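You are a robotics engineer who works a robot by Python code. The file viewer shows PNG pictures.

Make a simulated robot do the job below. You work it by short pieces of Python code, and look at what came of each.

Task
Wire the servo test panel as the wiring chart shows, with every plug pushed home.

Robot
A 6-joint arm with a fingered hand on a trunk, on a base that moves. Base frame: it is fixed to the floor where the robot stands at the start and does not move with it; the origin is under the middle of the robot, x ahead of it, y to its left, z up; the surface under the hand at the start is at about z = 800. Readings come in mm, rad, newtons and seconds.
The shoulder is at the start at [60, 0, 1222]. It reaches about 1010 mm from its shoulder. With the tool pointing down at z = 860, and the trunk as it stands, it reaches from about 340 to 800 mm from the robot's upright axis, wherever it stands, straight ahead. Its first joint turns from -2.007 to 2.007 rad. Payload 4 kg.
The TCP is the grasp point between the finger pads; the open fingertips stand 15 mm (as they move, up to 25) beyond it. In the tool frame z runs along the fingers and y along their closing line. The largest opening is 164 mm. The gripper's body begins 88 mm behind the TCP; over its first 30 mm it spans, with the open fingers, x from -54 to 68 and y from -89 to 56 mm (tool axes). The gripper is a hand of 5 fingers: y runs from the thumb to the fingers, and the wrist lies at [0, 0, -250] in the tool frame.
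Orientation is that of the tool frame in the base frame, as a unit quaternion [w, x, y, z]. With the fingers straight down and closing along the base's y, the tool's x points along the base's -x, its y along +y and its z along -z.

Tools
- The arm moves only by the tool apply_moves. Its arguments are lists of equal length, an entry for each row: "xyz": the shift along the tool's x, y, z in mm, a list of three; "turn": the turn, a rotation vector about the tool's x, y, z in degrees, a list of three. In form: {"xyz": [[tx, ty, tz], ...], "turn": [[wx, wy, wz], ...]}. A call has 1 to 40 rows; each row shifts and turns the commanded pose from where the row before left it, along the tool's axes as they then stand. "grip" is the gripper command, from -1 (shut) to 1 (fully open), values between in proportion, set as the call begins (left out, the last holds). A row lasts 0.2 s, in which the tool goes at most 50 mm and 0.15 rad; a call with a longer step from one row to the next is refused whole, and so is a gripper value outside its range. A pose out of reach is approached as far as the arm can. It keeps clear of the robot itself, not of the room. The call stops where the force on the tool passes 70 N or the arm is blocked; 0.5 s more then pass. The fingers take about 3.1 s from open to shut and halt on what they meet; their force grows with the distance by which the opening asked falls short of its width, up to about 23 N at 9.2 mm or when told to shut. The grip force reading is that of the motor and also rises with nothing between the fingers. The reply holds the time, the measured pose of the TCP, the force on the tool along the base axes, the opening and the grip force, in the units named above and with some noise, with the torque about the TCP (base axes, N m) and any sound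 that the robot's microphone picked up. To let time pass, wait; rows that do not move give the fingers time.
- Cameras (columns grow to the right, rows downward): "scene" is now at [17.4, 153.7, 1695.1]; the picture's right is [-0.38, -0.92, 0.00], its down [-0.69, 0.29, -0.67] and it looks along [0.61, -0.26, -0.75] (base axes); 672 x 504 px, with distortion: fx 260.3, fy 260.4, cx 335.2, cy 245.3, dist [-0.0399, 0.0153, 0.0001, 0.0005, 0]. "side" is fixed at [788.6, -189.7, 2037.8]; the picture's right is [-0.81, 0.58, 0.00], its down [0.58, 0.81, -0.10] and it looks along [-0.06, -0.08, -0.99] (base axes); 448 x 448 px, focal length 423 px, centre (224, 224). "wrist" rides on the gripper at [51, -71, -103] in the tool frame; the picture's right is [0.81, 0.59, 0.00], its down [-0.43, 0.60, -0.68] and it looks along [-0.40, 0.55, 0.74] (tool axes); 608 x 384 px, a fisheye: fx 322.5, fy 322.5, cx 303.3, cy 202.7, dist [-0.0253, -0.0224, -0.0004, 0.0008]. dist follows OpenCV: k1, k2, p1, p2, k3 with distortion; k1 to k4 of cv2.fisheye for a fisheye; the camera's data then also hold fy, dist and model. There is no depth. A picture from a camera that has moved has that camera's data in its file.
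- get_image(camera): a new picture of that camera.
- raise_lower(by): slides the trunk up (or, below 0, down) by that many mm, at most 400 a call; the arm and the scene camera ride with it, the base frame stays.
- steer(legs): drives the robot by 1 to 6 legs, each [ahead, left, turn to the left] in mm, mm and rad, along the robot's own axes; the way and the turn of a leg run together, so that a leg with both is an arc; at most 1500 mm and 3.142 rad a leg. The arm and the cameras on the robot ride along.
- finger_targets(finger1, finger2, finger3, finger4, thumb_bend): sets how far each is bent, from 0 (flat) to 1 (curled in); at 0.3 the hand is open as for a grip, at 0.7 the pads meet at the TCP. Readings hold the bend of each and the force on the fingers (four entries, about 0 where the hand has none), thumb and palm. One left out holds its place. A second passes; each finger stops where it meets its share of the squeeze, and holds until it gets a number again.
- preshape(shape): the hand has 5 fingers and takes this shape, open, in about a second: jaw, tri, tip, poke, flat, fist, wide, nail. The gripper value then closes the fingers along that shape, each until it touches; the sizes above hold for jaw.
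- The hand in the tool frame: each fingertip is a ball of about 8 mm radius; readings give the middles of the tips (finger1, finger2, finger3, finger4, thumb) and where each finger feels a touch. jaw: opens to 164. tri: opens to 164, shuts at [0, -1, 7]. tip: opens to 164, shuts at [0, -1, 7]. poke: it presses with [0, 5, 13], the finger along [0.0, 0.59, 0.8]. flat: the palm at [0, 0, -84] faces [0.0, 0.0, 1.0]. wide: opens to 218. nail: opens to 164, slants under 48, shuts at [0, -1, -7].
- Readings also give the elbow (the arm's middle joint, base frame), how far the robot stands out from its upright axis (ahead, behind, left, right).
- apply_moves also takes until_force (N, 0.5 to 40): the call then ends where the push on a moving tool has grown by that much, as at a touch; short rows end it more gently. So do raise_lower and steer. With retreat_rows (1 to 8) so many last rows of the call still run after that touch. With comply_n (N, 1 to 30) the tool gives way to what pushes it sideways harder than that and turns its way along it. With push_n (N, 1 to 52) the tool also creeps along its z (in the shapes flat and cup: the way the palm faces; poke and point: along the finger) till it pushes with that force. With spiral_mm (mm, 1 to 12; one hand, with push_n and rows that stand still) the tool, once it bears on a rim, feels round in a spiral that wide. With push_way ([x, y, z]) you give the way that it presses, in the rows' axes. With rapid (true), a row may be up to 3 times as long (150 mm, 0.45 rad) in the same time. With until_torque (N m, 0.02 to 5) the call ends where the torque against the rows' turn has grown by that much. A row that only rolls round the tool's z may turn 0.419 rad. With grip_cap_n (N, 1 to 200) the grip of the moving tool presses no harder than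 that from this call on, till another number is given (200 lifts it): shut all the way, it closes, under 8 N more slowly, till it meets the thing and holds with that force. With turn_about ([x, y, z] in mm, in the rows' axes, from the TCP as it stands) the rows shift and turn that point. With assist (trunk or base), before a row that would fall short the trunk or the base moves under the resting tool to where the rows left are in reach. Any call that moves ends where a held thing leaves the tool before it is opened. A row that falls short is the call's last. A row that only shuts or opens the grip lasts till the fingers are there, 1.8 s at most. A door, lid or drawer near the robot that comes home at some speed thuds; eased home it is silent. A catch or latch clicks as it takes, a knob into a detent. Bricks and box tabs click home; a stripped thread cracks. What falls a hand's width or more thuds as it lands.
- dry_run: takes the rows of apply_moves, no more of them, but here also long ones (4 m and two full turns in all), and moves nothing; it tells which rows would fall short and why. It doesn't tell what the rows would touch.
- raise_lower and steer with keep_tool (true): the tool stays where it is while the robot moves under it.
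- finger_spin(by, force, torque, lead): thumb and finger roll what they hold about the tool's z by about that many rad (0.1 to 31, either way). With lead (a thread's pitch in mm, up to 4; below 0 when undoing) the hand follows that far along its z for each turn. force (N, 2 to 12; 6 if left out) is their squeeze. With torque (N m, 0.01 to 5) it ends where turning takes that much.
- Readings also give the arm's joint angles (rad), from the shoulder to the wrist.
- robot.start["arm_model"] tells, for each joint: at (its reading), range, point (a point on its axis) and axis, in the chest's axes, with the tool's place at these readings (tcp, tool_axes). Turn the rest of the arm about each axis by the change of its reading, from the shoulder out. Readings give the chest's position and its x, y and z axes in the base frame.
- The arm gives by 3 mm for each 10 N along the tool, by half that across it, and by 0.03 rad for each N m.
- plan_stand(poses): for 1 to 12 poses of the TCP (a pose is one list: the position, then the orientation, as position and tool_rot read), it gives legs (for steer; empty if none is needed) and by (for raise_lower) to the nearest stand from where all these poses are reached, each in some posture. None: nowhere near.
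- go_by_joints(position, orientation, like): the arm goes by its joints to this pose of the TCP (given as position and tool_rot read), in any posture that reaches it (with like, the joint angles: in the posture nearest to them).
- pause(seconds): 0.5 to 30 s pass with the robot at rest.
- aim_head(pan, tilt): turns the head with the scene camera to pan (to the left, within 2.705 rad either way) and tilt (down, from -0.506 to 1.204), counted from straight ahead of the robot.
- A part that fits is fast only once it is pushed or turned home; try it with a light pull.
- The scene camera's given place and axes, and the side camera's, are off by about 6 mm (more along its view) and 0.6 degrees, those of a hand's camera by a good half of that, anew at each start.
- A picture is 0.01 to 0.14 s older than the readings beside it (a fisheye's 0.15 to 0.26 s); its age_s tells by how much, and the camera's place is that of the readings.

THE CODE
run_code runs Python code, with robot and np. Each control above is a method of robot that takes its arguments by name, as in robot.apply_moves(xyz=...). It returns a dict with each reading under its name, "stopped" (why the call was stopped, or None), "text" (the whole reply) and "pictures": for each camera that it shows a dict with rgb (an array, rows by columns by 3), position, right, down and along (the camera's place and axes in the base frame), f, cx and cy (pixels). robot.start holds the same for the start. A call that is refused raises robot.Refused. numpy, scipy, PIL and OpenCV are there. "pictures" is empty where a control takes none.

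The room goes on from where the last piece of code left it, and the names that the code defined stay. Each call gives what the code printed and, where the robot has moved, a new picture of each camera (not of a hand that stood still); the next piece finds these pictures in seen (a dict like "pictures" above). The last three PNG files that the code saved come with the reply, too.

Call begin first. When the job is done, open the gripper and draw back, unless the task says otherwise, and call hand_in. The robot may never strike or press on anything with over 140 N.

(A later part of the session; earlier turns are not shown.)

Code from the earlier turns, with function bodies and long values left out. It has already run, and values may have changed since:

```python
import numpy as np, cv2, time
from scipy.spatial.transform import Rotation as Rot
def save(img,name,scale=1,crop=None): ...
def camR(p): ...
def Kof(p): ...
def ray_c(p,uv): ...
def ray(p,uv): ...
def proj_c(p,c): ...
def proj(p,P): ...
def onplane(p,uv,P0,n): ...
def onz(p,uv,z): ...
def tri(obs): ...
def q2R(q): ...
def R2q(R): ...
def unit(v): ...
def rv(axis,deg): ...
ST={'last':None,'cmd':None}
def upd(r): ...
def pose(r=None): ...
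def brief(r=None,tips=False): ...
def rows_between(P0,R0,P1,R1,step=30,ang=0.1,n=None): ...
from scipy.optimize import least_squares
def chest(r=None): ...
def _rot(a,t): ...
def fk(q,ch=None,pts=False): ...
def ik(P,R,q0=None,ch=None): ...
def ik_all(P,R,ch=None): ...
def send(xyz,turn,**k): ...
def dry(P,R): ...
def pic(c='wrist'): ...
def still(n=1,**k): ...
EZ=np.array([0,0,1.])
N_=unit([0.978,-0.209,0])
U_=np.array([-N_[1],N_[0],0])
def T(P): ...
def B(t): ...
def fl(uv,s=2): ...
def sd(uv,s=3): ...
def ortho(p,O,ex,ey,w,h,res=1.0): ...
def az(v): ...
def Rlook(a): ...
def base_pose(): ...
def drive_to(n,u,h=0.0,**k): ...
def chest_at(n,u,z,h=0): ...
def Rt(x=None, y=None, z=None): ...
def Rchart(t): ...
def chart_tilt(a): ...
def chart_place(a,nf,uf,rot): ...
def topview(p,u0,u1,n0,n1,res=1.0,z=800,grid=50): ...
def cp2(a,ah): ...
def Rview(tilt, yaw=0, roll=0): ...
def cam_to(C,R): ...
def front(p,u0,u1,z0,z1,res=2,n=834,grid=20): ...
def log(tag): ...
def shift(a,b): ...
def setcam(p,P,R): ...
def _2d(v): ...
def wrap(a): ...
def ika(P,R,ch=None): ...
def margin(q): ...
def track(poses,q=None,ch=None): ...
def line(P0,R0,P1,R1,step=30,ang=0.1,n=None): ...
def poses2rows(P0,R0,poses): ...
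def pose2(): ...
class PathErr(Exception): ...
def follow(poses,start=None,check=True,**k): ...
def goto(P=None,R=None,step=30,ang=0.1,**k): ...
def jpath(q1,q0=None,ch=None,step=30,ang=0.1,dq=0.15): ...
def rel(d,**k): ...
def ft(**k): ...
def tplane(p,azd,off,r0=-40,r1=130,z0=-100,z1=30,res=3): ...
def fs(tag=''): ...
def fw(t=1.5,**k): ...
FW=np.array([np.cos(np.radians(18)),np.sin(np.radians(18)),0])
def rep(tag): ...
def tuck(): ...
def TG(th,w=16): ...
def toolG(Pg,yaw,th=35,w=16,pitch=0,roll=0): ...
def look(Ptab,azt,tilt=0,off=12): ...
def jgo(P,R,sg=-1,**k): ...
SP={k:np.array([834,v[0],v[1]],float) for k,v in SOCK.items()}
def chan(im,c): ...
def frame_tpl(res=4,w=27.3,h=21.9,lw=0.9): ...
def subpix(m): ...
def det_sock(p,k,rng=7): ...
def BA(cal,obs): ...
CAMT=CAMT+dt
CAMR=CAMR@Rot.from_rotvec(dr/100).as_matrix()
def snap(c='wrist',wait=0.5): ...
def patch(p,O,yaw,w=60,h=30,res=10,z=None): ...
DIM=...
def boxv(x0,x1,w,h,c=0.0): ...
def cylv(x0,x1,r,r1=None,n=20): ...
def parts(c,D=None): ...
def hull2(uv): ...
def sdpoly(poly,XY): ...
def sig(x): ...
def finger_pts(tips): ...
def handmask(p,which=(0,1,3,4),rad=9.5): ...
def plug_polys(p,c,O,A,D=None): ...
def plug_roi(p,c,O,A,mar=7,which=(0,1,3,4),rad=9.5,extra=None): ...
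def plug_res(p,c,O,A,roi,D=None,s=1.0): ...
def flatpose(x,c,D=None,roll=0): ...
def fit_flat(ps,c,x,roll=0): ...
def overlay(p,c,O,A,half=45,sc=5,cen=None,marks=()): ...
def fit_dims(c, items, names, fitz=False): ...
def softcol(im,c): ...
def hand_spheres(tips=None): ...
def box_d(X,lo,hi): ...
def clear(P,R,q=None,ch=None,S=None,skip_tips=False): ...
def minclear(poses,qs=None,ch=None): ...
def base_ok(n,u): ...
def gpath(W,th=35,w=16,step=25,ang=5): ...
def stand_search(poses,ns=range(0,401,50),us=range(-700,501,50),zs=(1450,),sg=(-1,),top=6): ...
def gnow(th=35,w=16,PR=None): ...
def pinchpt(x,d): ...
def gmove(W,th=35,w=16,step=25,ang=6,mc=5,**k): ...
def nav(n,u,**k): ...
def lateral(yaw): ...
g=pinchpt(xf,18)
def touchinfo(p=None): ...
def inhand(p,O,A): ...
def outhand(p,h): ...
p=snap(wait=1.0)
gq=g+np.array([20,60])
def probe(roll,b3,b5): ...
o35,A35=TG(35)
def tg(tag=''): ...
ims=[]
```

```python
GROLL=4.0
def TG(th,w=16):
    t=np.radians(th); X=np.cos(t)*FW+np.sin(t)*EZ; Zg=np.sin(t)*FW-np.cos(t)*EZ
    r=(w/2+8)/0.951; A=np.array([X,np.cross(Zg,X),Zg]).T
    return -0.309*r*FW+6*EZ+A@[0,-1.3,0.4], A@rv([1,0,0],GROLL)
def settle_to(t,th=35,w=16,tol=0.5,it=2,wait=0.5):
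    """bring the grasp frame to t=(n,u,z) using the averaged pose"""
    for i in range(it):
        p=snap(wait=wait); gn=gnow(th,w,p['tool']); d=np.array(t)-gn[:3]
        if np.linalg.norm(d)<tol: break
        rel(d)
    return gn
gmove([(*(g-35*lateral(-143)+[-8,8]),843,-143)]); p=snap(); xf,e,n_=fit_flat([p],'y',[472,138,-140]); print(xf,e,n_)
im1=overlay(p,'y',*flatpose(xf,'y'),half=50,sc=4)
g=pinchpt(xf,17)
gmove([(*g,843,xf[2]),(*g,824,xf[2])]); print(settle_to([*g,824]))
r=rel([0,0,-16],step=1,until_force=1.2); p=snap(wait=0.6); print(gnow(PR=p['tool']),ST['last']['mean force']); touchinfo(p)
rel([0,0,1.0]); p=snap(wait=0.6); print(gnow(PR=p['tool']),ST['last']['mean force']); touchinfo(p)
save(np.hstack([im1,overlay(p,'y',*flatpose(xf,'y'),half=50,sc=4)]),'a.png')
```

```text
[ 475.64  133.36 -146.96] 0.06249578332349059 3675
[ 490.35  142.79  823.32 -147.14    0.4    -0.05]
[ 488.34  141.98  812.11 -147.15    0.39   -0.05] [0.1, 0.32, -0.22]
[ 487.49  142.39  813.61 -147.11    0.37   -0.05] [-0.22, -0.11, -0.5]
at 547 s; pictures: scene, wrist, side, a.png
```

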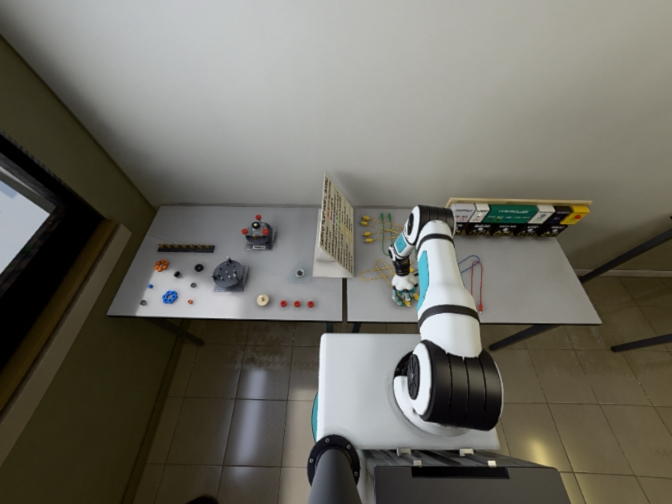

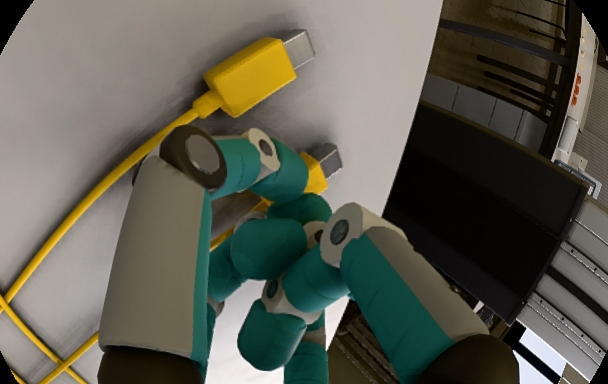

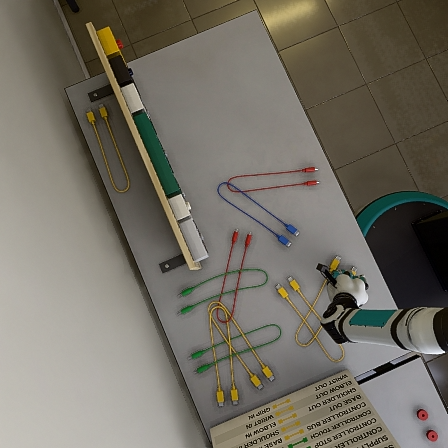

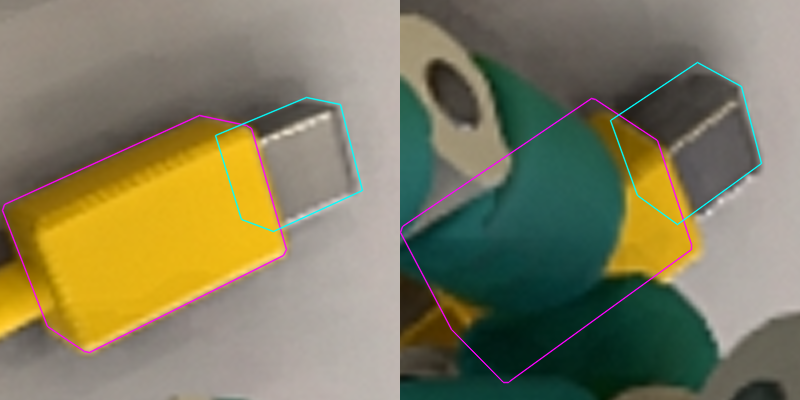

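```python
tg('now'); print(r['stopped'], r['fingertips'], r['finger forces'], r.get('touch'))
rel([0,0,12],step=3); upd(robot.pause(seconds=0.6)); tg('up'); ims=[pic()['rgb'][90:260,150:400]]
upd(robot.pause(seconds=3)); tg('3s')
ft(thumb_bend=0.63); upd(robot.pause(seconds=0.7)); tg('again'); ims.append(pic()['rgb'][90:260,150:400])
rel([0,0,15],step=5)
for b in (0.6,0.63,0.55,0.63,0.45,0.63):
    ft(thumb_bend=b); upd(robot.pause(seconds=0.7)); tg(b)
    if b==0.63: ims.append(pic()['rgb'][90:260,150:400])
save(np.hstack(ims),'a.png',1.3)
```

```text
now b 0.63 0.64 f3 [ -1.08 -21.8   -1.98] th [-3.78 13.5   7.36] tool z 7.0 -2.2 ff 0.0 0.1
stopped in row 15: the force on the tool changed by as much as was asked; the commanded pose now lies on the row's line, as far along as the tool got [[-22.3, 7.1, -57.3], [-10.1, -14.5, -33.9], [-13.6, 18.5, 7.0], [1.8, 0.9, -12.4], [-0.8, -17.6, 0.7]] [0.0, 0.0, 0.0, 0.1, 0.2, 0.0] None
up b 0.63 0.64 f3 [ -1.08 -21.8   -1.98] th [-5.3  12.74  9.96] tool z 7.0 -5.2 ff 0.0 0.1
3s b 0.63 0.64 f3 [ -1.08 -21.8   -1.98] th [-4.35 12.07  9.53] tool z 7.0 -4.3 ff 0.0 0.1
again b 0.63 0.65 f3 [ -1.08 -21.8   -1.98] th [-4.31 12.36  8.21] tool z 7.0 -3.2 ff 0.0 0.1
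0.6 b 0.63 0.61 f3 [ -1.08 -21.8   -1.98] th [-3.3  25.04 -0.23] tool z 7.0 4.3 ff 0.0 0.1
0.63 b 0.63 0.64 f3 [ -1.08 -21.8   -1.98] th [-0.68 19.21  0.26] tool z 7.0 5.4 ff 0.1 0.0
0.55 b 0.63 0.56 f3 [ -1.08 -21.8   -1.98] th [-6.31 33.01 -1.73] tool z 7.0 3.8 ff 0.0 0.0
0.63 b 0.63 0.64 f3 [ -1.08 -21.8   -1.98] th [-1.66 17.37  1.4 ] tool z 7.0 3.9 ff 0.1 0.0
0.45 b 0.63 0.41 f3 [ -1.08 -21.8   -1.98] th [-9.97 51.61 -6.12] tool z 7.0 5.3 ff 0.0 0.0
0.63 b 0.63 0.64 f3 [ -1.08 -21.8   -1.98] th [-1.1  18.32  1.18] tool z 7.0 4.4 ff 0.1 0.1
at 565 s; pictures: scene, wrist, side, a.png
```

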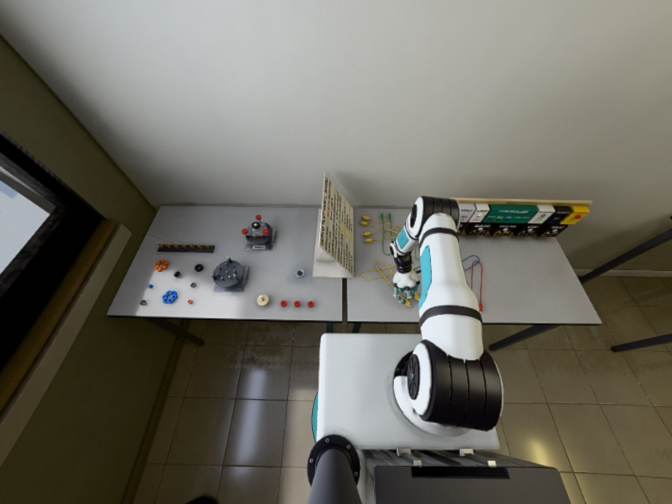

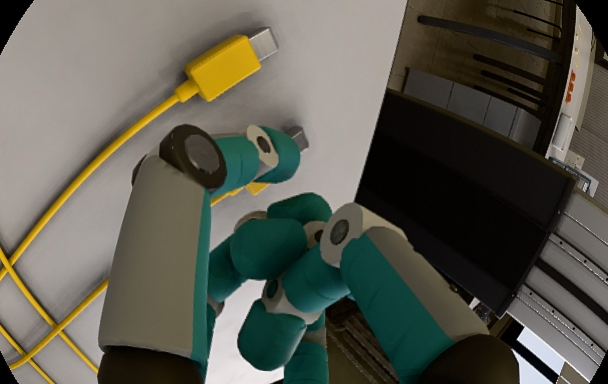

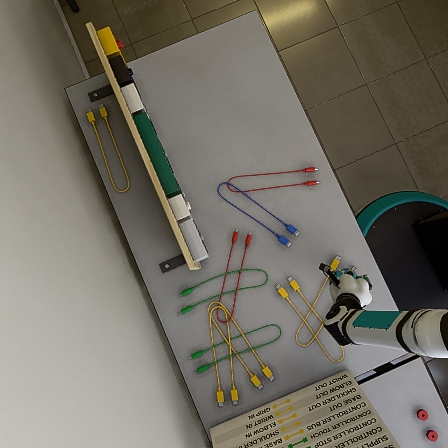

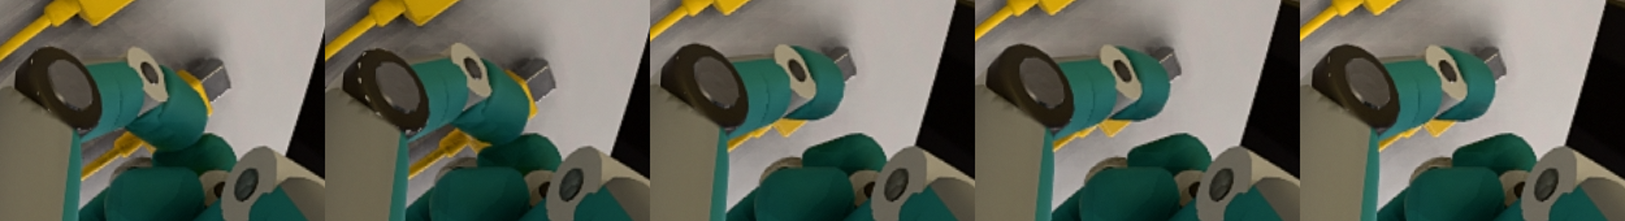

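```python
rel([0,0,90]); g0=gnow()
FW=np.array([np.cos(np.radians(-126)),np.sin(np.radians(-126)),0])
def TG(th,w=16):
    t=np.radians(th); X=np.cos(t)*FW+np.sin(t)*EZ; Zg=np.sin(t)*FW-np.cos(t)*EZ
    r=(w/2+8)/0.951; A=np.array([X,np.cross(Zg,X),Zg]).T
    return -0.309*r*FW+6.5*EZ, A
o35,A35=TG(35)
def tg(tag=''):
    r=ST['last']; t=np.array(r['fingertips']); print(tag,'b',r['bend'],'f3',(t[2]-o35)@A35,'f1',(t[0]-o35)@A35,'ff',r['finger forces'][:5])
def tuck():
    fw(2.0,finger1=0.5,finger2=0.5,finger4=0.5,finger3=0.5,thumb_bend=0.5)
    for f in ('thumb_bend','finger4','finger2'): fw(2.2,**{f:1.0})
    print((np.array(ST['last']['fingertips'])-o35)@A35)
upd(robot.preshape(shape='tri')); upd(robot.pause(seconds=2)); tuck()
P,R=toolG(g0[:3],-143); print(ika(P,R)); jgo(P,R); brief()
for b in (0.6,0.635,0.66,0.68,0.75,0.635):
    ft(finger3=b,finger1=b); upd(robot.pause(seconds=0.7)); tg(b)
```

```text
[[ -7.84 -46.49  -6.1 ]
 [ -7.08  -1.19  17.87]
 [ -8.43  47.69  -5.54]
 [-25.74  -9.32  25.19]
 [-47.28  17.07  33.55]]
[array([ 0.09,  1.26,  0.  ,  1.6 , -0.55,  0.84,  0.37]), array([ 0.09,  1.26,  0.  ,  1.6 ,  2.59, -0.84, -2.77])]
t 590.7 pos [509.8, 35.0, 939.6] F [-0.2, -0.9, -0.9] T [0.0, 0.0, -0.02] w 70.1 gf 0.1 stop None q [0.096, 1.26, 0.0, 1.593, 2.599, -0.846, -2.775]
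  + ["joints allow a turn about the tool's z of: [5.76, -0.175]"]
0.6 b [0.6, 0.79, 0.6, 0.91, 1.0] f3 [-1.4  27.23 -2.08] f1 [ -2.57 -26.99  -2.28] ff [0.0, 0.1, 0.0, 0.0, 0.0]
0.635 b [0.63, 0.79, 0.63, 0.91, 1.0] f3 [-1.1  21.4  -1.26] f1 [ -1.33 -21.15  -1.17] ff [0.0, 0.0, 0.1, 0.0, 0.0]
0.66 b [0.66, 0.79, 0.66, 0.91, 1.0] f3 [ 0.93 15.11 -0.93] f1 [  0.06 -16.43   0.65] ff [0.0, 0.0, 0.0, 0.0, 0.1]
0.68 b [0.68, 0.79, 0.68, 0.91, 1.0] f3 [ 2.12 11.85  0.14] f1 [  1.41 -11.54   0.62] ff [0.0, 0.1, 0.1, 0.1, 0.1]
0.75 b [0.71, 0.79, 0.72, 0.91, 1.0] f3 [1.99 5.59 4.69] f1 [ 2.04 -7.12  4.24] ff [0.0, 0.0, 0.0, 0.0, 0.0]
0.635 b [0.63, 0.79, 0.63, 0.91, 1.0] f3 [-1.87 20.68 -0.21] f1 [ -0.13 -21.39  -0.82] ff [0.0, 0.0, 0.0, 0.1, 0.1]
at 601 s; pictures: scene, wrist, side
```

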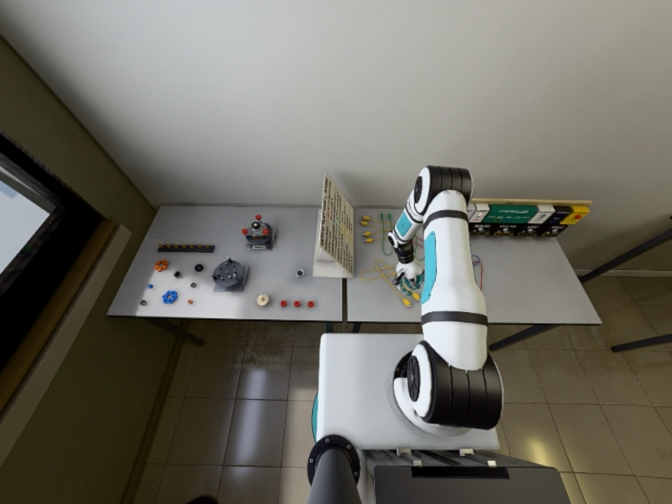

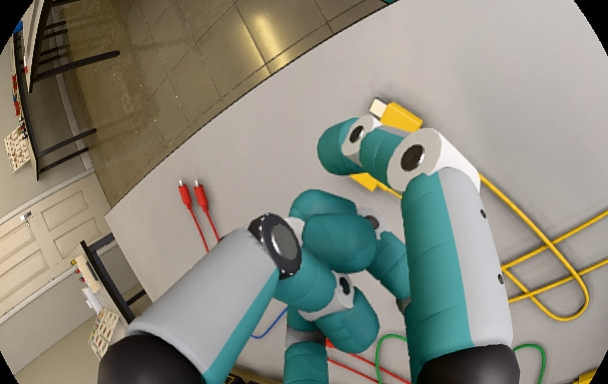

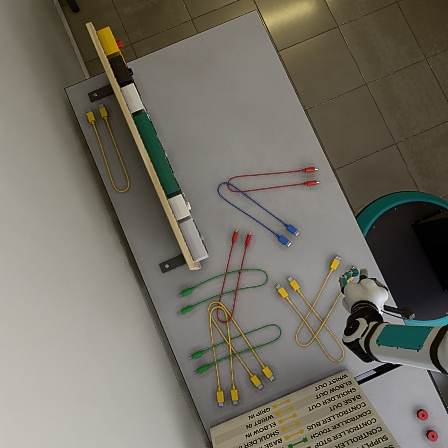

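```python
g=pinchpt(xf,17)
gmove([(*(g+35*lateral(xf[2])),900,xf[2]),(*(g+35*lateral(xf[2])),843,xf[2])]); p=snap(); xf,e,n_=fit_flat([p],'y',xf); print(xf,e,n_)
im1=overlay(p,'y',*flatpose(xf,'y'),half=50,sc=4)
g=pinchpt(xf,17)
gmove([(*g,843,xf[2]),(*g,824,xf[2])]); print(settle_to([*g,824]))
r=rel([0,0,-16],step=1,until_force=1.6); print(r['stopped']); p=snap(wait=0.6); print(gnow(PR=p['tool']),ST['last']['mean force']); touchinfo(p); tg()
rel([0,0,0.8]); p=snap(wait=0.6); print(gnow(PR=p['tool']),ST['last']['mean force']); touchinfo(p); tg()
save(np.hstack([im1,overlay(p,'y',*flatpose(xf,'y'),half=50,sc=4)]),'a.png')
```

```text
[ 475.05  133.93 -143.78] 0.2365574106935368 3444
[ 488.85  143.32  824.19 -143.99   -0.05   -0.05]
stopped in row 15: the force on the tool changed by as much as was asked; the commanded pose now lies on the row's line, as far along as the tool got
[ 488.76  143.3   811.06 -143.99    0.02   -0.08] [-0.1, -0.03, 0.79]
   finger 3 touch G [  0.58  18.82 -10.82] tip G [-1.76 22.44 -0.74] world [499.34 127.75 800.21] F 0.7
 b [0.63, 0.79, 0.63, 0.92, 1.0] f3 [-1.76 22.44 -0.74] f1 [ -2.18 -22.11  -0.31] ff [0.1, 0.0, 0.7, 0.1, 0.0]
[ 488.98  142.5   811.85 -144.02    0.     -0.07] [0.29, 0.26, -0.06]
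 b [0.63, 0.79, 0.63, 0.92, 1.0] f3 [-1.71 21.13 -1.81] f1 [ -2.18 -22.11  -0.31] ff [0.0, 0.1, 0.1, 0.1, 0.0]
at 612 s; pictures: scene, wrist, side, a.png
```

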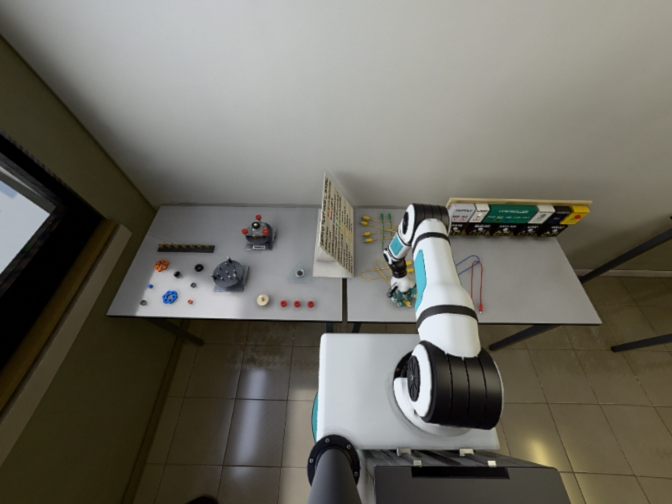

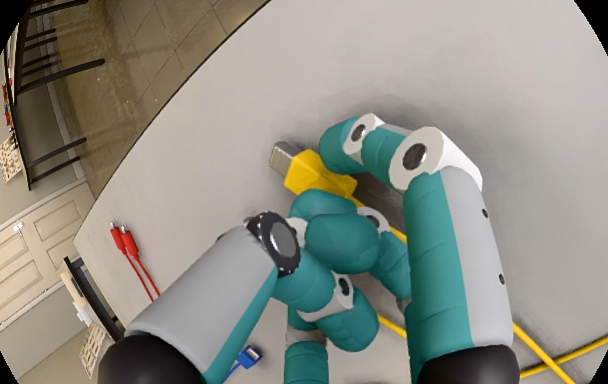

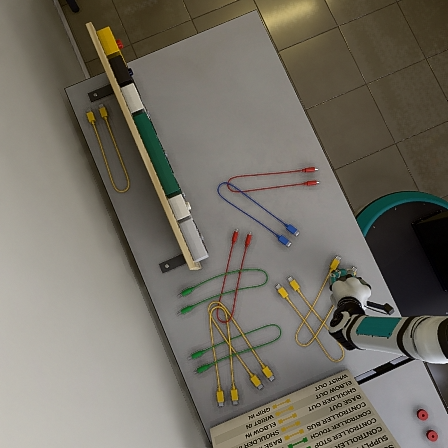

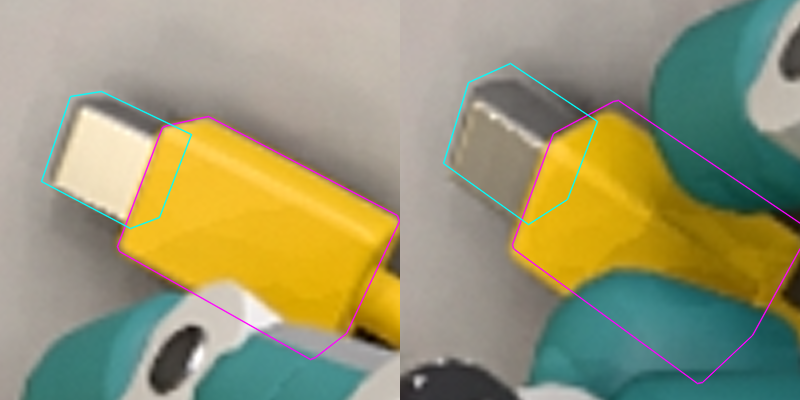

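```python
def softcol(im,c):
    a=im.astype(np.float32); r,g,b=a[...,0],a[...,1],a[...,2]; s=r+g+b+30
    v={'y':np.minimum(r,g*1.35)-b-0.05*s,'r':r-np.maximum(g,b)-0.04*s,'b':b-np.maximum(r,g*0.9),'g':g-np.maximum(r,b*1.25)}[c]
    mx=cv2.dilate(v,cv2.getStructuringElement(cv2.MORPH_ELLIPSE,(5,5))); mx=np.maximum(mx,np.maximum({'y':0.15,'r':0.15,'b':0.12,'g':0.12}[c]*s,22))
    return np.clip((v/mx-0.1)/0.75,0,1)
print(fit_flat([p],'y',xf))
ft(finger1=0.655,finger3=0.655); tg()
ft(finger1=0.8,finger3=0.8); tg(); p=snap(wait=1.5); tg(); touchinfo(p); print(ST['last']['mean force'])
xg,e,n_=fit_flat([p],'y',xf); print(xg,e,n_)
im1=overlay(p,'y',*flatpose(xg,'y'),half=50,sc=5); HP=inhand(p,*flatpose(xg,'y'))
r=rel([0,0,25],step=5); print(r['stopped']); p=snap(wait=1.0); tg(); touchinfo(p)
save(np.hstack([im1,overlay(p,'y',*outhand(p,HP),half=50,sc=5)]),'a.png')
```

```text
(array([ 476.7 ,  131.96, -128.74]), 0.34399013169132897, 2578)
 b [0.65, 0.79, 0.65, 0.92, 1.0] f3 [ 0.46 17.94 -0.54] f1 [ -0.65 -18.15   0.15] ff [0.0, 0.1, 0.0, 0.1, 0.0]
 b [0.68, 0.79, 0.68, 0.92, 1.0] f3 [ 1.69 13.61  2.77] f1 [  0.74 -14.29   2.84] ff [7.5, 0.0, 7.5, 0.1, 0.1]
 b [0.68, 0.79, 0.68, 0.92, 1.0] f3 [ 1.69 13.61  2.77] f1 [  0.74 -14.29   2.84] ff [7.8, 0.1, 7.8, 0.1, 0.0]
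   finger 1 touch G [ 1.63 -7.99  3.95] tip G [  0.74 -14.29   2.84] world [482.98 147.97 815.7 ] F 7.8
   finger 3 touch G [1.89 9.4  3.4 ] tip G [ 1.69 13.61  2.77] world [492.98 133.75 815.13] F 7.8
[0.14, 0.09, 0.0]
[ 474.59  128.35 -146.73] 0.30596991474171786 1507
None
 b [0.68, 0.79, 0.68, 0.92, 1.0] f3 [ 1.69 13.61  2.77] f1 [  0.74 -14.29   2.84] ff [7.8, 0.0, 7.8, 0.0, 0.0]
   finger 1 touch G [ 1.71 -8.21  2.9 ] tip G [  0.74 -14.29   2.84] world [483.27 147.08 839.82] F 7.8
   finger 3 touch G [1.18 8.54 2.9 ] tip G [ 1.69 13.61  2.77] world [493.54 133.84 839.81] F 7.8
at 617 s; pictures: scene, wrist, side, a.png
```

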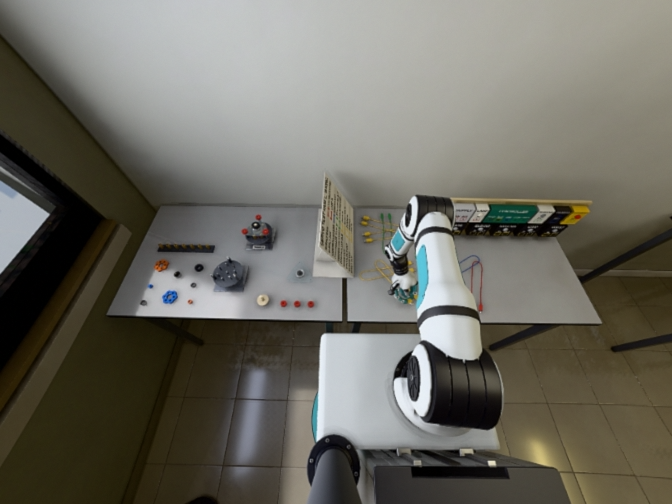

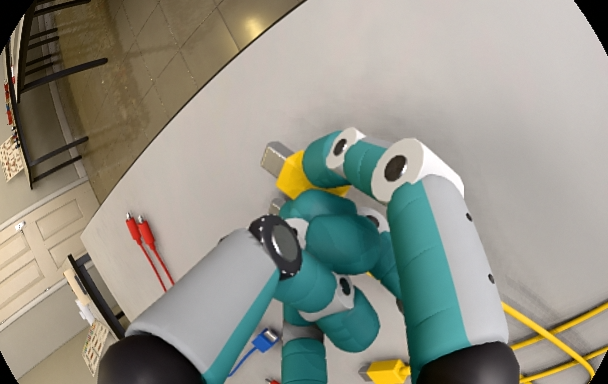

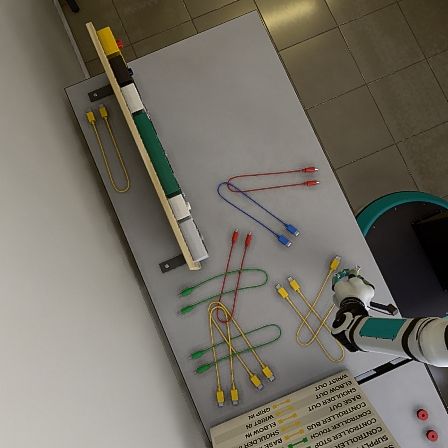

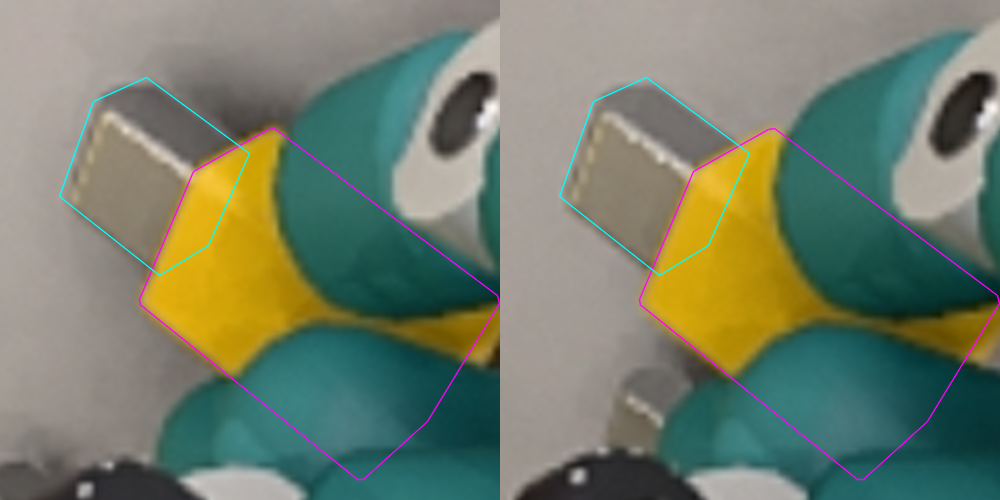

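```python
def tealmask(im):
    a=im.astype(np.float32); r,g,b=a[...,0],a[...,1],a[...,2]
    return ((g-r>0.12*g+4)&(b-r>0.05*g+2)&(b<1.22*g+3)&(b>0.68*g)).astype(np.uint8)
_hm=handmask if '_hm' not in globals() else _hm
def handmask(p,which=(0,1,3,4),rad=9.5):
    if 'hm' in p: return p['hm']
    near=_hm(p,(0,1,3,4),13); t=cv2.morphologyEx(tealmask(p['rgb']),cv2.MORPH_OPEN,np.ones((2,2),np.uint8))
    p['hm']=(_hm(p,(0,1,3,4),8.5)|(cv2.dilate(t,cv2.getStructuringElement(cv2.MORPH_ELLIPSE,(7,7)))&near)); return p['hm']
def hpose(p,h,th=35,w=16):
    o,A=TG(th,w); P,R=p['tool']; Rg=R@A
    return P+R@o+Rg@h[:3], Rg@Rot.from_euler('ZYX',h[3:],degrees=True).as_matrix()
def touch_y(n=4,th=35,w=16):
    o,A=TG(th,w); v=[]
    for i in range(n):
        r=still(1); t=r.get('touch')
        if t and t[0] is not None and t[2] is not None: v.append([(np.array(t[0])-o)@A,(np.array(t[2])-o)@A])
    return np.mean(v,0) if v else None
def fit_hand(ps,c,h0,sg=(5,0.15,5,4,8,4),th=35,w=16,prior=None):
    h=np.array(h0,float); h0=h.copy() if prior is None else np.array(prior,float); sg=np.array(sg,float)
    for s,mar in((3,12),(1.5,7),(1,5)):
        rois=[plug_roi(p,c,*hpose(p,h,th,w),mar=mar) for p in ps]
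        f=lambda y:np.concatenate([plug_res(p,c,*hpose(p,y,th,w),roi,s=s)/np.sqrt(len(ps)) for p,roi in zip(ps,rois)]+[(y-h0)/sg*0.25])
        x0=h.copy(); r=least_squares(lambda d:f(x0+d-1),np.ones(6),loss='soft_l1',f_scale=0.3,diff_step=0.05,max_nfev=30); h=x0+r.x-1
    return h,float(np.sqrt((r.fun**2).mean()*len(ps))),len(r.fun)
def tipG(h,c): return h[:3]+Rot.from_euler('ZYX',h[3:],degrees=True).apply([DIM[c]['tl'],0,0])
def loc(p,thr=0.75,verbose=False,skip=()):
    ob=[]
    for k in SP:
        if k in skip or np.linalg.norm(p['position']-B(SP[k]))>320: continue
        d=det_sock(p,k,rng=4)
        if d and d[1]>thr and np.abs(d[2]-SP[k]).max()<3.7: ob.append((k,d[0],d[1]))
    p['nloc']=len(ob)
    if not ob: return p
    P,R=p['tool']
    def f(x):
        R1=R@Rot.from_rotvec(x[3:]/1000).as_matrix(); c=np.array([(R1@CAMR).T@(B(SP[k])-(P+x[:3]+R1@CAMT)) for k,*_ in ob])
        return np.r_[((proj_c(p,c)-np.array([o[1] for o in ob]))/0.15).ravel(),x[:3]/0.7,x[3:]/1.0]
    s=least_squares(f,np.zeros(6),loss='soft_l1'); x=s.x
    p['tool']=(P+x[:3],R@Rot.from_rotvec(x[3:]/1000).as_matrix()); setcam(p,*p['tool'])
    if verbose: print('loc',[(o[0],round(o[2],2)) for o in ob],T(x[:3]),x[3:],'res',np.abs(s.fun[:-6]).max().round(1)*0.15)
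    return p
ty=touch_y(6); print(ty,ty.mean(0))
p=snap(); 
for y in(0,0.5):
    h,e,n_=fit_hand([p],'y',[19,y,-3,0,0,0]); print(h,e,n_,tipG(h,'y'))
h2,e,n_=fit_hand([p],'y',[19,0,-3,0,0,0],sg=(5,5,5,5,8,5)); print(h2,e,n_)
h,e,n_=fit_hand([p],'y',[19,ty.mean(0)[1],-3,0,0,0])
q=dict(p); q['rgb']=(p['rgb']*(1-0.5*p['hm'][...,None])).astype(np.uint8)
save(np.hstack([overlay(p,'y',*hpose(p,h),half=45,sc=6),overlay(q,'y',*hpose(p,h2),half=45,sc=6)]),'a.png')
```

```text
[[ 1.9  -8.51  2.9 ]
 [ 1.29  9.12  2.98]] [1.59 0.31 2.94]
[18.07  0.05 -2.06 -3.05  2.05 -1.95] 0.05744707659174107 1342 [31.04 -0.64 -2.53]
[18.36  0.55 -2.57 -2.8   1.78 -1.54] 0.05686803445512467 1340 [31.34 -0.09 -2.98]
[19.71  2.79 -4.94 -1.94  0.52 -0.03] 0.055305511251476376 1336
at 620 s; pictures: scene, wrist, side, a.png
```

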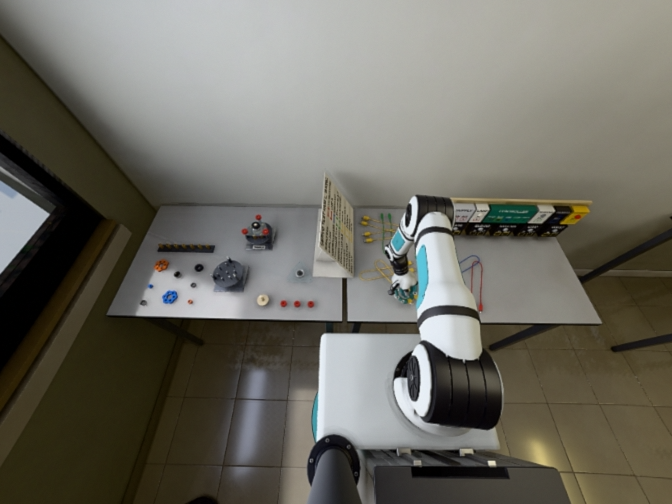

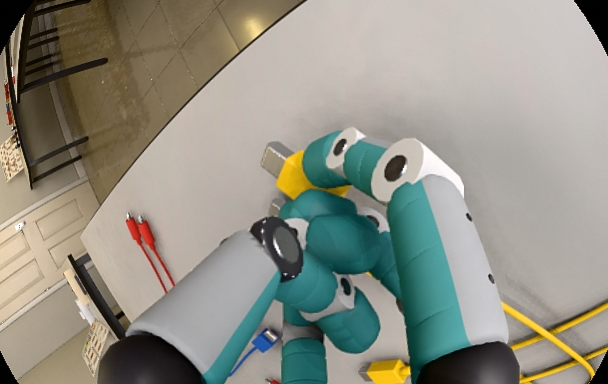

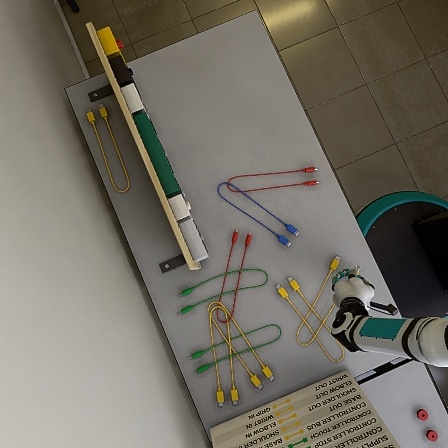

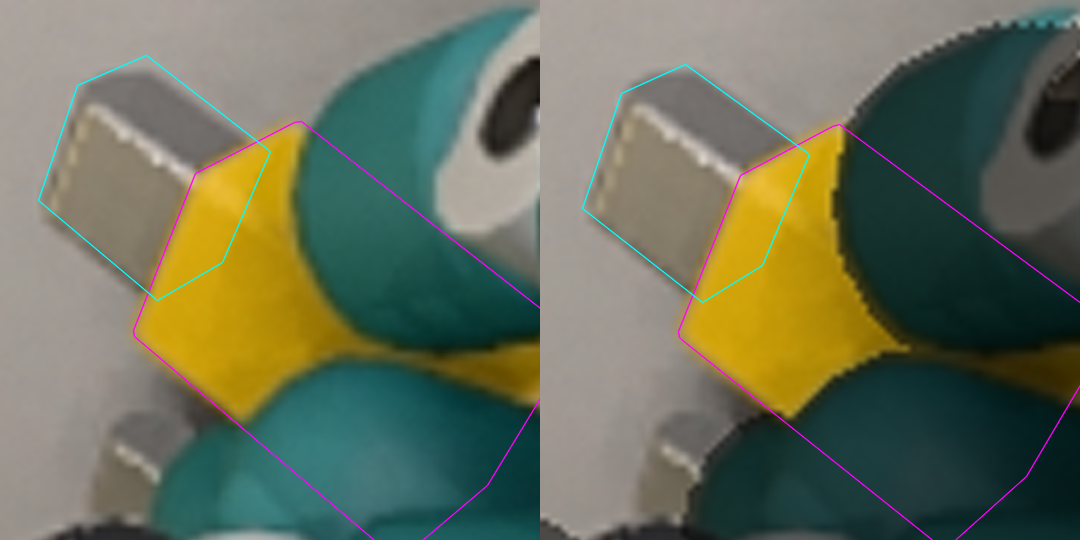

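```python
H1=h.copy()
g0=gnow()
def chk(W,ch=None,q=None,th=35):
    ps=gpath(W,th); qs,m,js=track(ps,q,ch); print('margin %.2f step %.2f'%(m,js),len(qs),len(ps),minclear(ps[:len(qs)],qs,ch)); print(np.array(qs)[::max(1,len(qs)//8)].round(2)); return qs
qs=chk([g0[:4],(500,135,950,-144),(560,110,1000,-90),(560,110,1380,-90)])
```

```text
margin -0.74 step 0.09 32 32 {'table': 54.4, 'mods': 298.8, 'board': 313.6, 'wall': 364.4, 'chart': 201.5}
[[ 0.1   1.46  0.    1.41  2.6  -0.83 -2.76]
 [ 0.11  1.22  0.    1.59  2.61 -0.88 -2.8 ]
 [ 0.06  1.16  0.    1.68  2.39 -0.8  -2.88]
 [ 0.04  1.09  0.    1.79  2.1  -0.71 -2.91]
 [ 0.05  0.97  0.    1.92  1.88 -0.64 -2.95]
 [ 0.05  0.72  0.    2.03  2.04 -0.7  -3.16]
 [ 0.05  0.49  0.    2.08  2.21 -0.79 -3.39]
 [ 0.05  0.29  0.    2.06  2.35 -0.93 -3.6 ]]
at 620 s; pictures: none, as the robot has not moved
```

```python
def qof(W,sg,ch=None,th=35):
    W=np.r_[np.array(W,float),[0,0]][:6]; S=ika(*toolG(W[:3],W[3],th,pitch=W[4],roll=W[5]),ch)
    if not S: raise PathErr('out of reach %s'%W)
    return [s for s in S if s[5]*sg>0][0]
def cseg(q0,q1,ch=None,step=25,ang=0.1):
    ch=ch or chest(); o,_=TG(35)
    def pin(q): P,R=fk(q,ch); return P+R@o
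    X0,X1=pin(q0),pin(q1); n=int(max(1,np.ceil(np.linalg.norm(X1-X0)/step),np.ceil(np.abs(q1-q0).max()/0.12)))
    while True:
        qs=[np.array(q0,float)]; q=qs[0].copy()
        for i in range(1,n+1):
            s=i/n; q=q.copy(); q[4:]=q0[4:]+(q1[4:]-q0[4:])*s; X=X0+(X1-X0)*s
            for it in range(12):
                c=pin(q); e=X-c
                if np.linalg.norm(e)<0.02: break
                J=np.array([(pin(q+np.eye(7)[j]*1e-4)-c)/1e-4 for j in(0,1,3)]).T
                q[[0,1,3]]+=np.clip(np.linalg.solve(J.T@J+np.eye(3)*20,J.T@e),-.3,.3)
            if np.linalg.norm(X-pin(q))>1: raise PathErr('carry out of reach at %s'%T(X))
            qs.append(q)
        ps=[fk(q,ch) for q in qs]; w=max(Rot.from_matrix(a[1].T@b[1]).magnitude() for a,b in zip(ps,ps[1:]))
        if w<=ang: return qs[1:],ps[1:]
        n=int(np.ceil(n*w/ang*1.03))
def cplan(WS,q=None,ch=None,verbose=True,**k):
    q=np.array(ST['last']['joint angles'] if q is None else q,float); QS=[];PS=[]
    for W,sg in WS:
        q1=qof(W,sg,ch); qs,ps=cseg(q,q1,ch,**k); QS+=qs; PS+=ps; q=q1
    m=min(margin(a) for a in QS); c=minclear(PS,QS,ch); G=np.array([gnow(PR=a) for a in PS]); yw=np.degrees(np.unwrap(np.radians(G[:,3])))
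    if verbose: print('carry rows',len(PS),'margin %.2f'%m,c,'yaw %.0f..%.0f'%(yw[0],yw[-1]),'pitch',G[:,4].min().round(),G[:,4].max().round(),'roll',G[:,5].min().round(),G[:,5].max().round(),'qend',q)
    return QS,PS,m,c
def carry(WS,mc=15,step=25,ang=0.1,verbose=True,**k):
    QS,PS,m,c=cplan(WS,step=step,ang=ang,verbose=verbose)
    if m<0.04 or min(c.values())<mc: raise PathErr('carry refused %s %s'%(m,c))
    xyz,turn=poses2rows(*pose2(),PS)
    for i in range(0,len(xyz),12):
        r=upd(robot.apply_moves(xyz=xyz[i:i+12],turn=turn[i:i+12],**k))
        if r['stopped']: print('STOP',r['stopped']); return r
        j=min(i+12,len(xyz))-1; e=np.linalg.norm(pose()[0]-PS[j][0])
        if e>12: raise PathErr('off path by %.0f: %s want %s'%(e,r['joint angles'],QS[j]))
    e=np.abs(np.array(r['joint angles'])-QS[-1]).max()
    if e>0.1: raise PathErr('joints %s want %s'%(r['joint angles'],QS[-1]))
    return r
WS=[((500,135,950,-144),-1),((560,110,1100,-90),1),((560,110,1380,-90),1)]
_=cplan(WS)
for bn,bu in[(130,-300),(200,-330)]:
    ch=chest_at(bn,bu,1450)
    q=qof((520,-350,1380,-90),1,ch); print(q)
    _=cplan([((520,-360,1320,-90),1),((520,-600,1150,-90),1),((700,-644,950,0),-1),((780,-644,863,0),-1)],q,ch)
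```

```text
carry rows 51 margin 0.20 {'table': 54.7, 'mods': 298.3, 'board': 312.8, 'wall': 364.3, 'chart': 201.6} yaw -144..-90 pitch -3.0 38.0 roll -2.0 19.0 qend [ 0.05  0.17  0.    2.01 -0.72  1.06 -0.6 ]
[-0.27 -0.12  0.    2.33 -0.64  1.19 -0.35]
carry rows 39 margin 0.11 {'table': 57.8, 'mods': 42.2, 'board': 82.2, 'wall': 258.2, 'chart': 818.0} yaw -90..0 pitch -5.0 16.0 roll -4.0 4.0 qend [ 0.65  1.54  0.    1.15 -1.42 -0.36 -1.67]
[-0.44 -0.28  0.    2.48 -0.57  1.28 -0.24]
carry rows 43 margin -0.11 {'table': 57.8, 'mods': 42.2, 'board': 82.2, 'wall': 258.2, 'chart': 815.2} yaw -90..0 pitch -9.0 21.0 roll -6.0 7.0 qend [ 0.69  1.44  0.    1.46 -1.01 -0.45 -2.14]
at 620 s; pictures: none, as the robot has not moved
```

```python
def crop_scene(name,X,half=90,sc=4,cam='scene'):
    p=pic(cam); uv=proj(p,B(X))[0]; save(p['rgb'],name,sc,(uv[0]-half,uv[1]-half,uv[0]+half,uv[1]+half)); return p
carry(WS[:2],step=15); tg(); brief(); crop_scene('a.png',[560,110,900])
carry(WS[2:],step=12); p=snap(wait=2); tg(); brief(); print(fit_hand([p],'y',H1))
crop_scene('b.png',[560,110,1000],half=120,sc=3)
```

```text
carry rows 42 margin 0.20 {'table': 46.2, 'mods': 298.2, 'board': 312.6, 'wall': 364.3, 'chart': 197.0} yaw -144..-90 pitch -0.0 38.0 roll -0.0 19.0 qend [ 0.05  0.77  0.    2.01 -1.14  0.68  0.03]
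 b [0.68, 0.79, 0.68, 0.92, 1.0] f3 [ 1.69 13.61  2.77] f1 [  0.74 -14.29   2.84] ff [7.7, 0.0, 7.7, 0.1, 0.0]
t 630.3 pos [568.9, -8.8, 1107.9] F [-0.8, 0.8, -0.2] T [-0.01, 0.0, -0.02] w 50.6 gf 7.3 stop None q [0.051, 0.761, 0.0, 2.019, -1.141, 0.677, 0.037]
  + ['touch: [[9.7, -3.2, 4.5], -, [-5.2, 6.5, 3.9], -, -]', "joints allow a turn about the tool's z of: [2.967, -2.967]"]
carry rows 24 margin 0.35 {'table': 307.5, 'mods': 312.1, 'board': 332.9, 'wall': 417.7, 'chart': 313.7} yaw -90..-90 pitch -3.0 0.0 roll -1.0 -0.0 qend [ 0.05  0.17  0.    2.01 -0.72  1.06 -0.6 ]
 b [0.68, 0.8, 0.68, 0.92, 1.0] f3 [ 1.69 13.61  2.77] f1 [  0.74 -14.29   2.84] ff [7.6, 0.0, 7.7, 0.1, 0.0]
t 638.2 pos [571.7, -9.5, 1387.9] F [0.6, 0.6, -0.9] T [-0.03, 0.01, -0.01] w 50.9 gf 7.7 stop None q [0.045, 0.171, 0.0, 2.005, -0.721, 1.059, -0.599]
  + ['mean force: [0.08, -0.21, -0.21]', 'touch: [[8.8, -2.6, 4.9], -, [-5.4, 7.4, 5.7], -, -]']
(array([18.64,  0.46, -0.23, -1.63, -8.92, 11.57]), 0.1862672703332757, 1469)
at 639 s; pictures: scene, wrist, side, a.png, b.png
```

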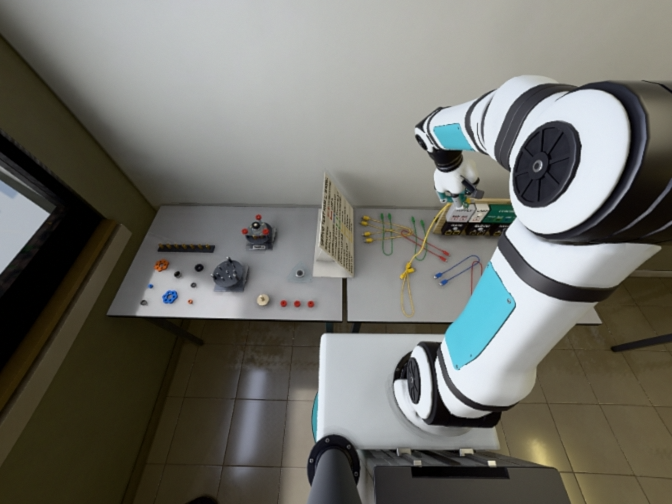

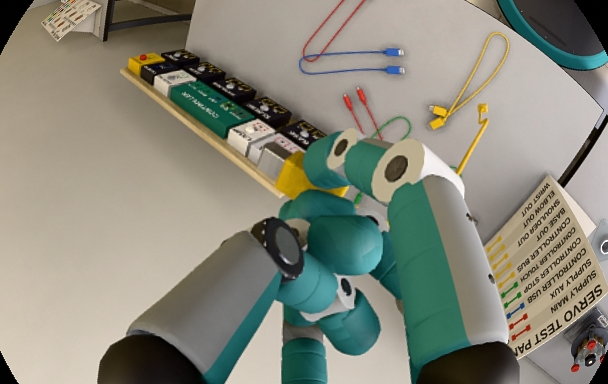

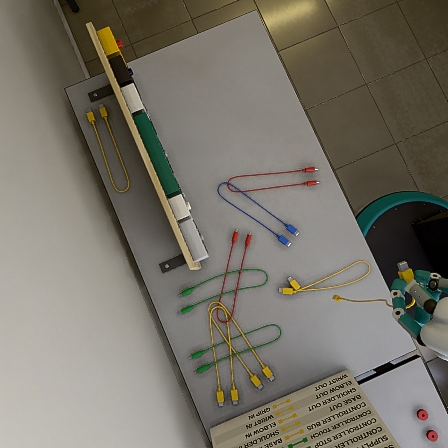

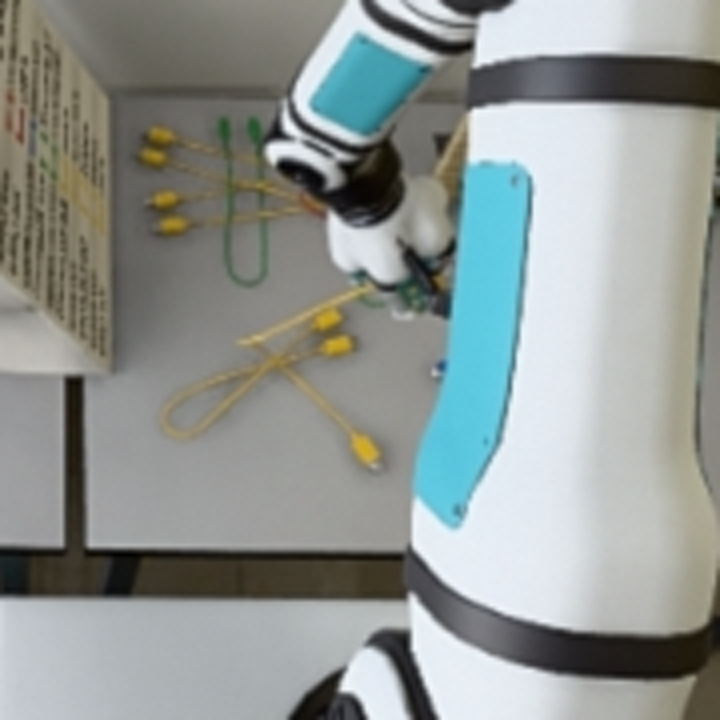

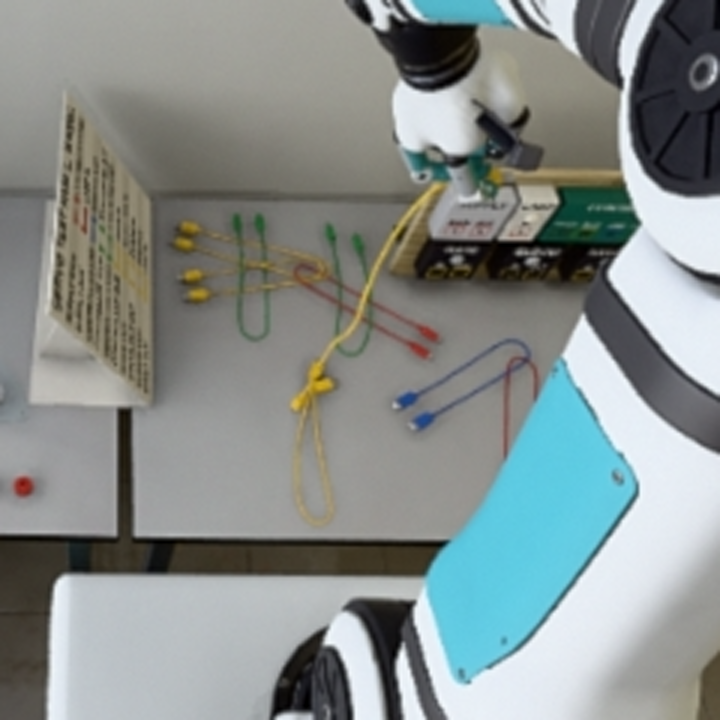

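```python
ps_=pic('side'); psc=pic('scene')
def pad_h(ims):
    h=max(i.shape[0] for i in ims); return np.hstack([np.pad(i,((0,h-i.shape[0]),(0,0),(0,0))) for i in ims])
def zoom(p,X,half=40,sc=6):
    uv=proj(p,B(X))[0] if len(X)==3 else np.array(X); x0,y0=uv-half
    return cv2.warpAffine(p['rgb'],np.array([[sc,0,-x0*sc],[0,sc,-y0*sc]],np.float32),(int(2*half*sc),int(2*half*sc)),flags=cv2.INTER_CUBIC)
X,e=tri([(ps_,(336,298)),(p,(483,108))]); print(T(X),e)
save(pad_h([overlay(p,'y',*hpose(p,H1),half=45,sc=5),zoom(p,(465,100),70,4),zoom(ps_,(340,290),70,4)]),'a.png')
```

```text
[571.23 172.59 901.6 ] [0.210052692061031, 0.3009843120727605]
at 639 s; pictures: a.png
```

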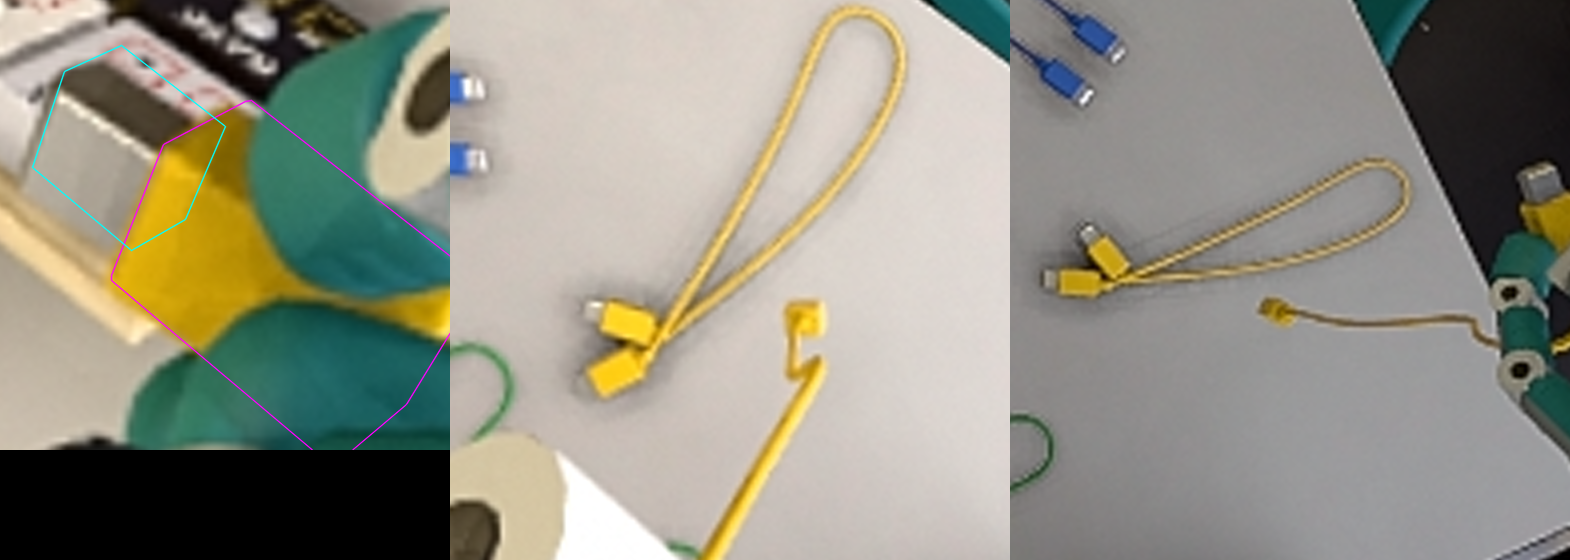

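```python
nav(100,-300); print(gnow())
carry([((520,-380,1345,-90),1)],step=10); p=snap(wait=3); tg(); print(fit_hand([p],'y',H1))
ps_=pic('side')
def topv(p,n,u,z,half=40,res=5): 
    im=ortho(p,B([n+half,u+half,z]),-U_,-N_,2*half,2*half,res)
    for a in range(int(np.ceil((u-half)/20))*20,int(u+half)+1,20): cv2.putText(im,str(a),(int((u+half-a)*res)-10,10),0,0.3,(255,0,255))
    for a in range(int(np.ceil((n-half)/20))*20,int(n+half)+1,20): cv2.putText(im,str(a),(0,int((n+half-a)*res)+3),0,0.3,(255,0,255))
    return im
save(pad_h([topv(p,530,-320,870,50),topv(ps_,530,-320,870,50)]),'a.png')
```

```text
base (array([ 100.07, -289.79]), np.float64(0.000802545755446471)) None
[ 612.17 -454.65 1380.11  -89.66   -0.28   -0.14]
carry rows 13 margin 0.26 {'table': 539.8, 'mods': 391.5, 'board': 397.6, 'wall': 375.3, 'chart': 848.1} yaw -90..-90 pitch -0.0 0.0 roll -0.0 -0.0 qend [-0.14  0.01  0.    2.31 -0.71  1.05 -0.37]
 b [0.68, 0.8, 0.68, 0.92, 1.0] f3 [ 1.69 13.61  2.77] f1 [  0.74 -14.29   2.84] ff [7.7, 0.1, 7.6, 0.0, 0.0]
(array([18.69,  0.27, -0.19, -2.5 , -9.01,  1.92]), 0.19145910264378405, 1521)
at 650 s; pictures: scene, wrist, side, a.png
```

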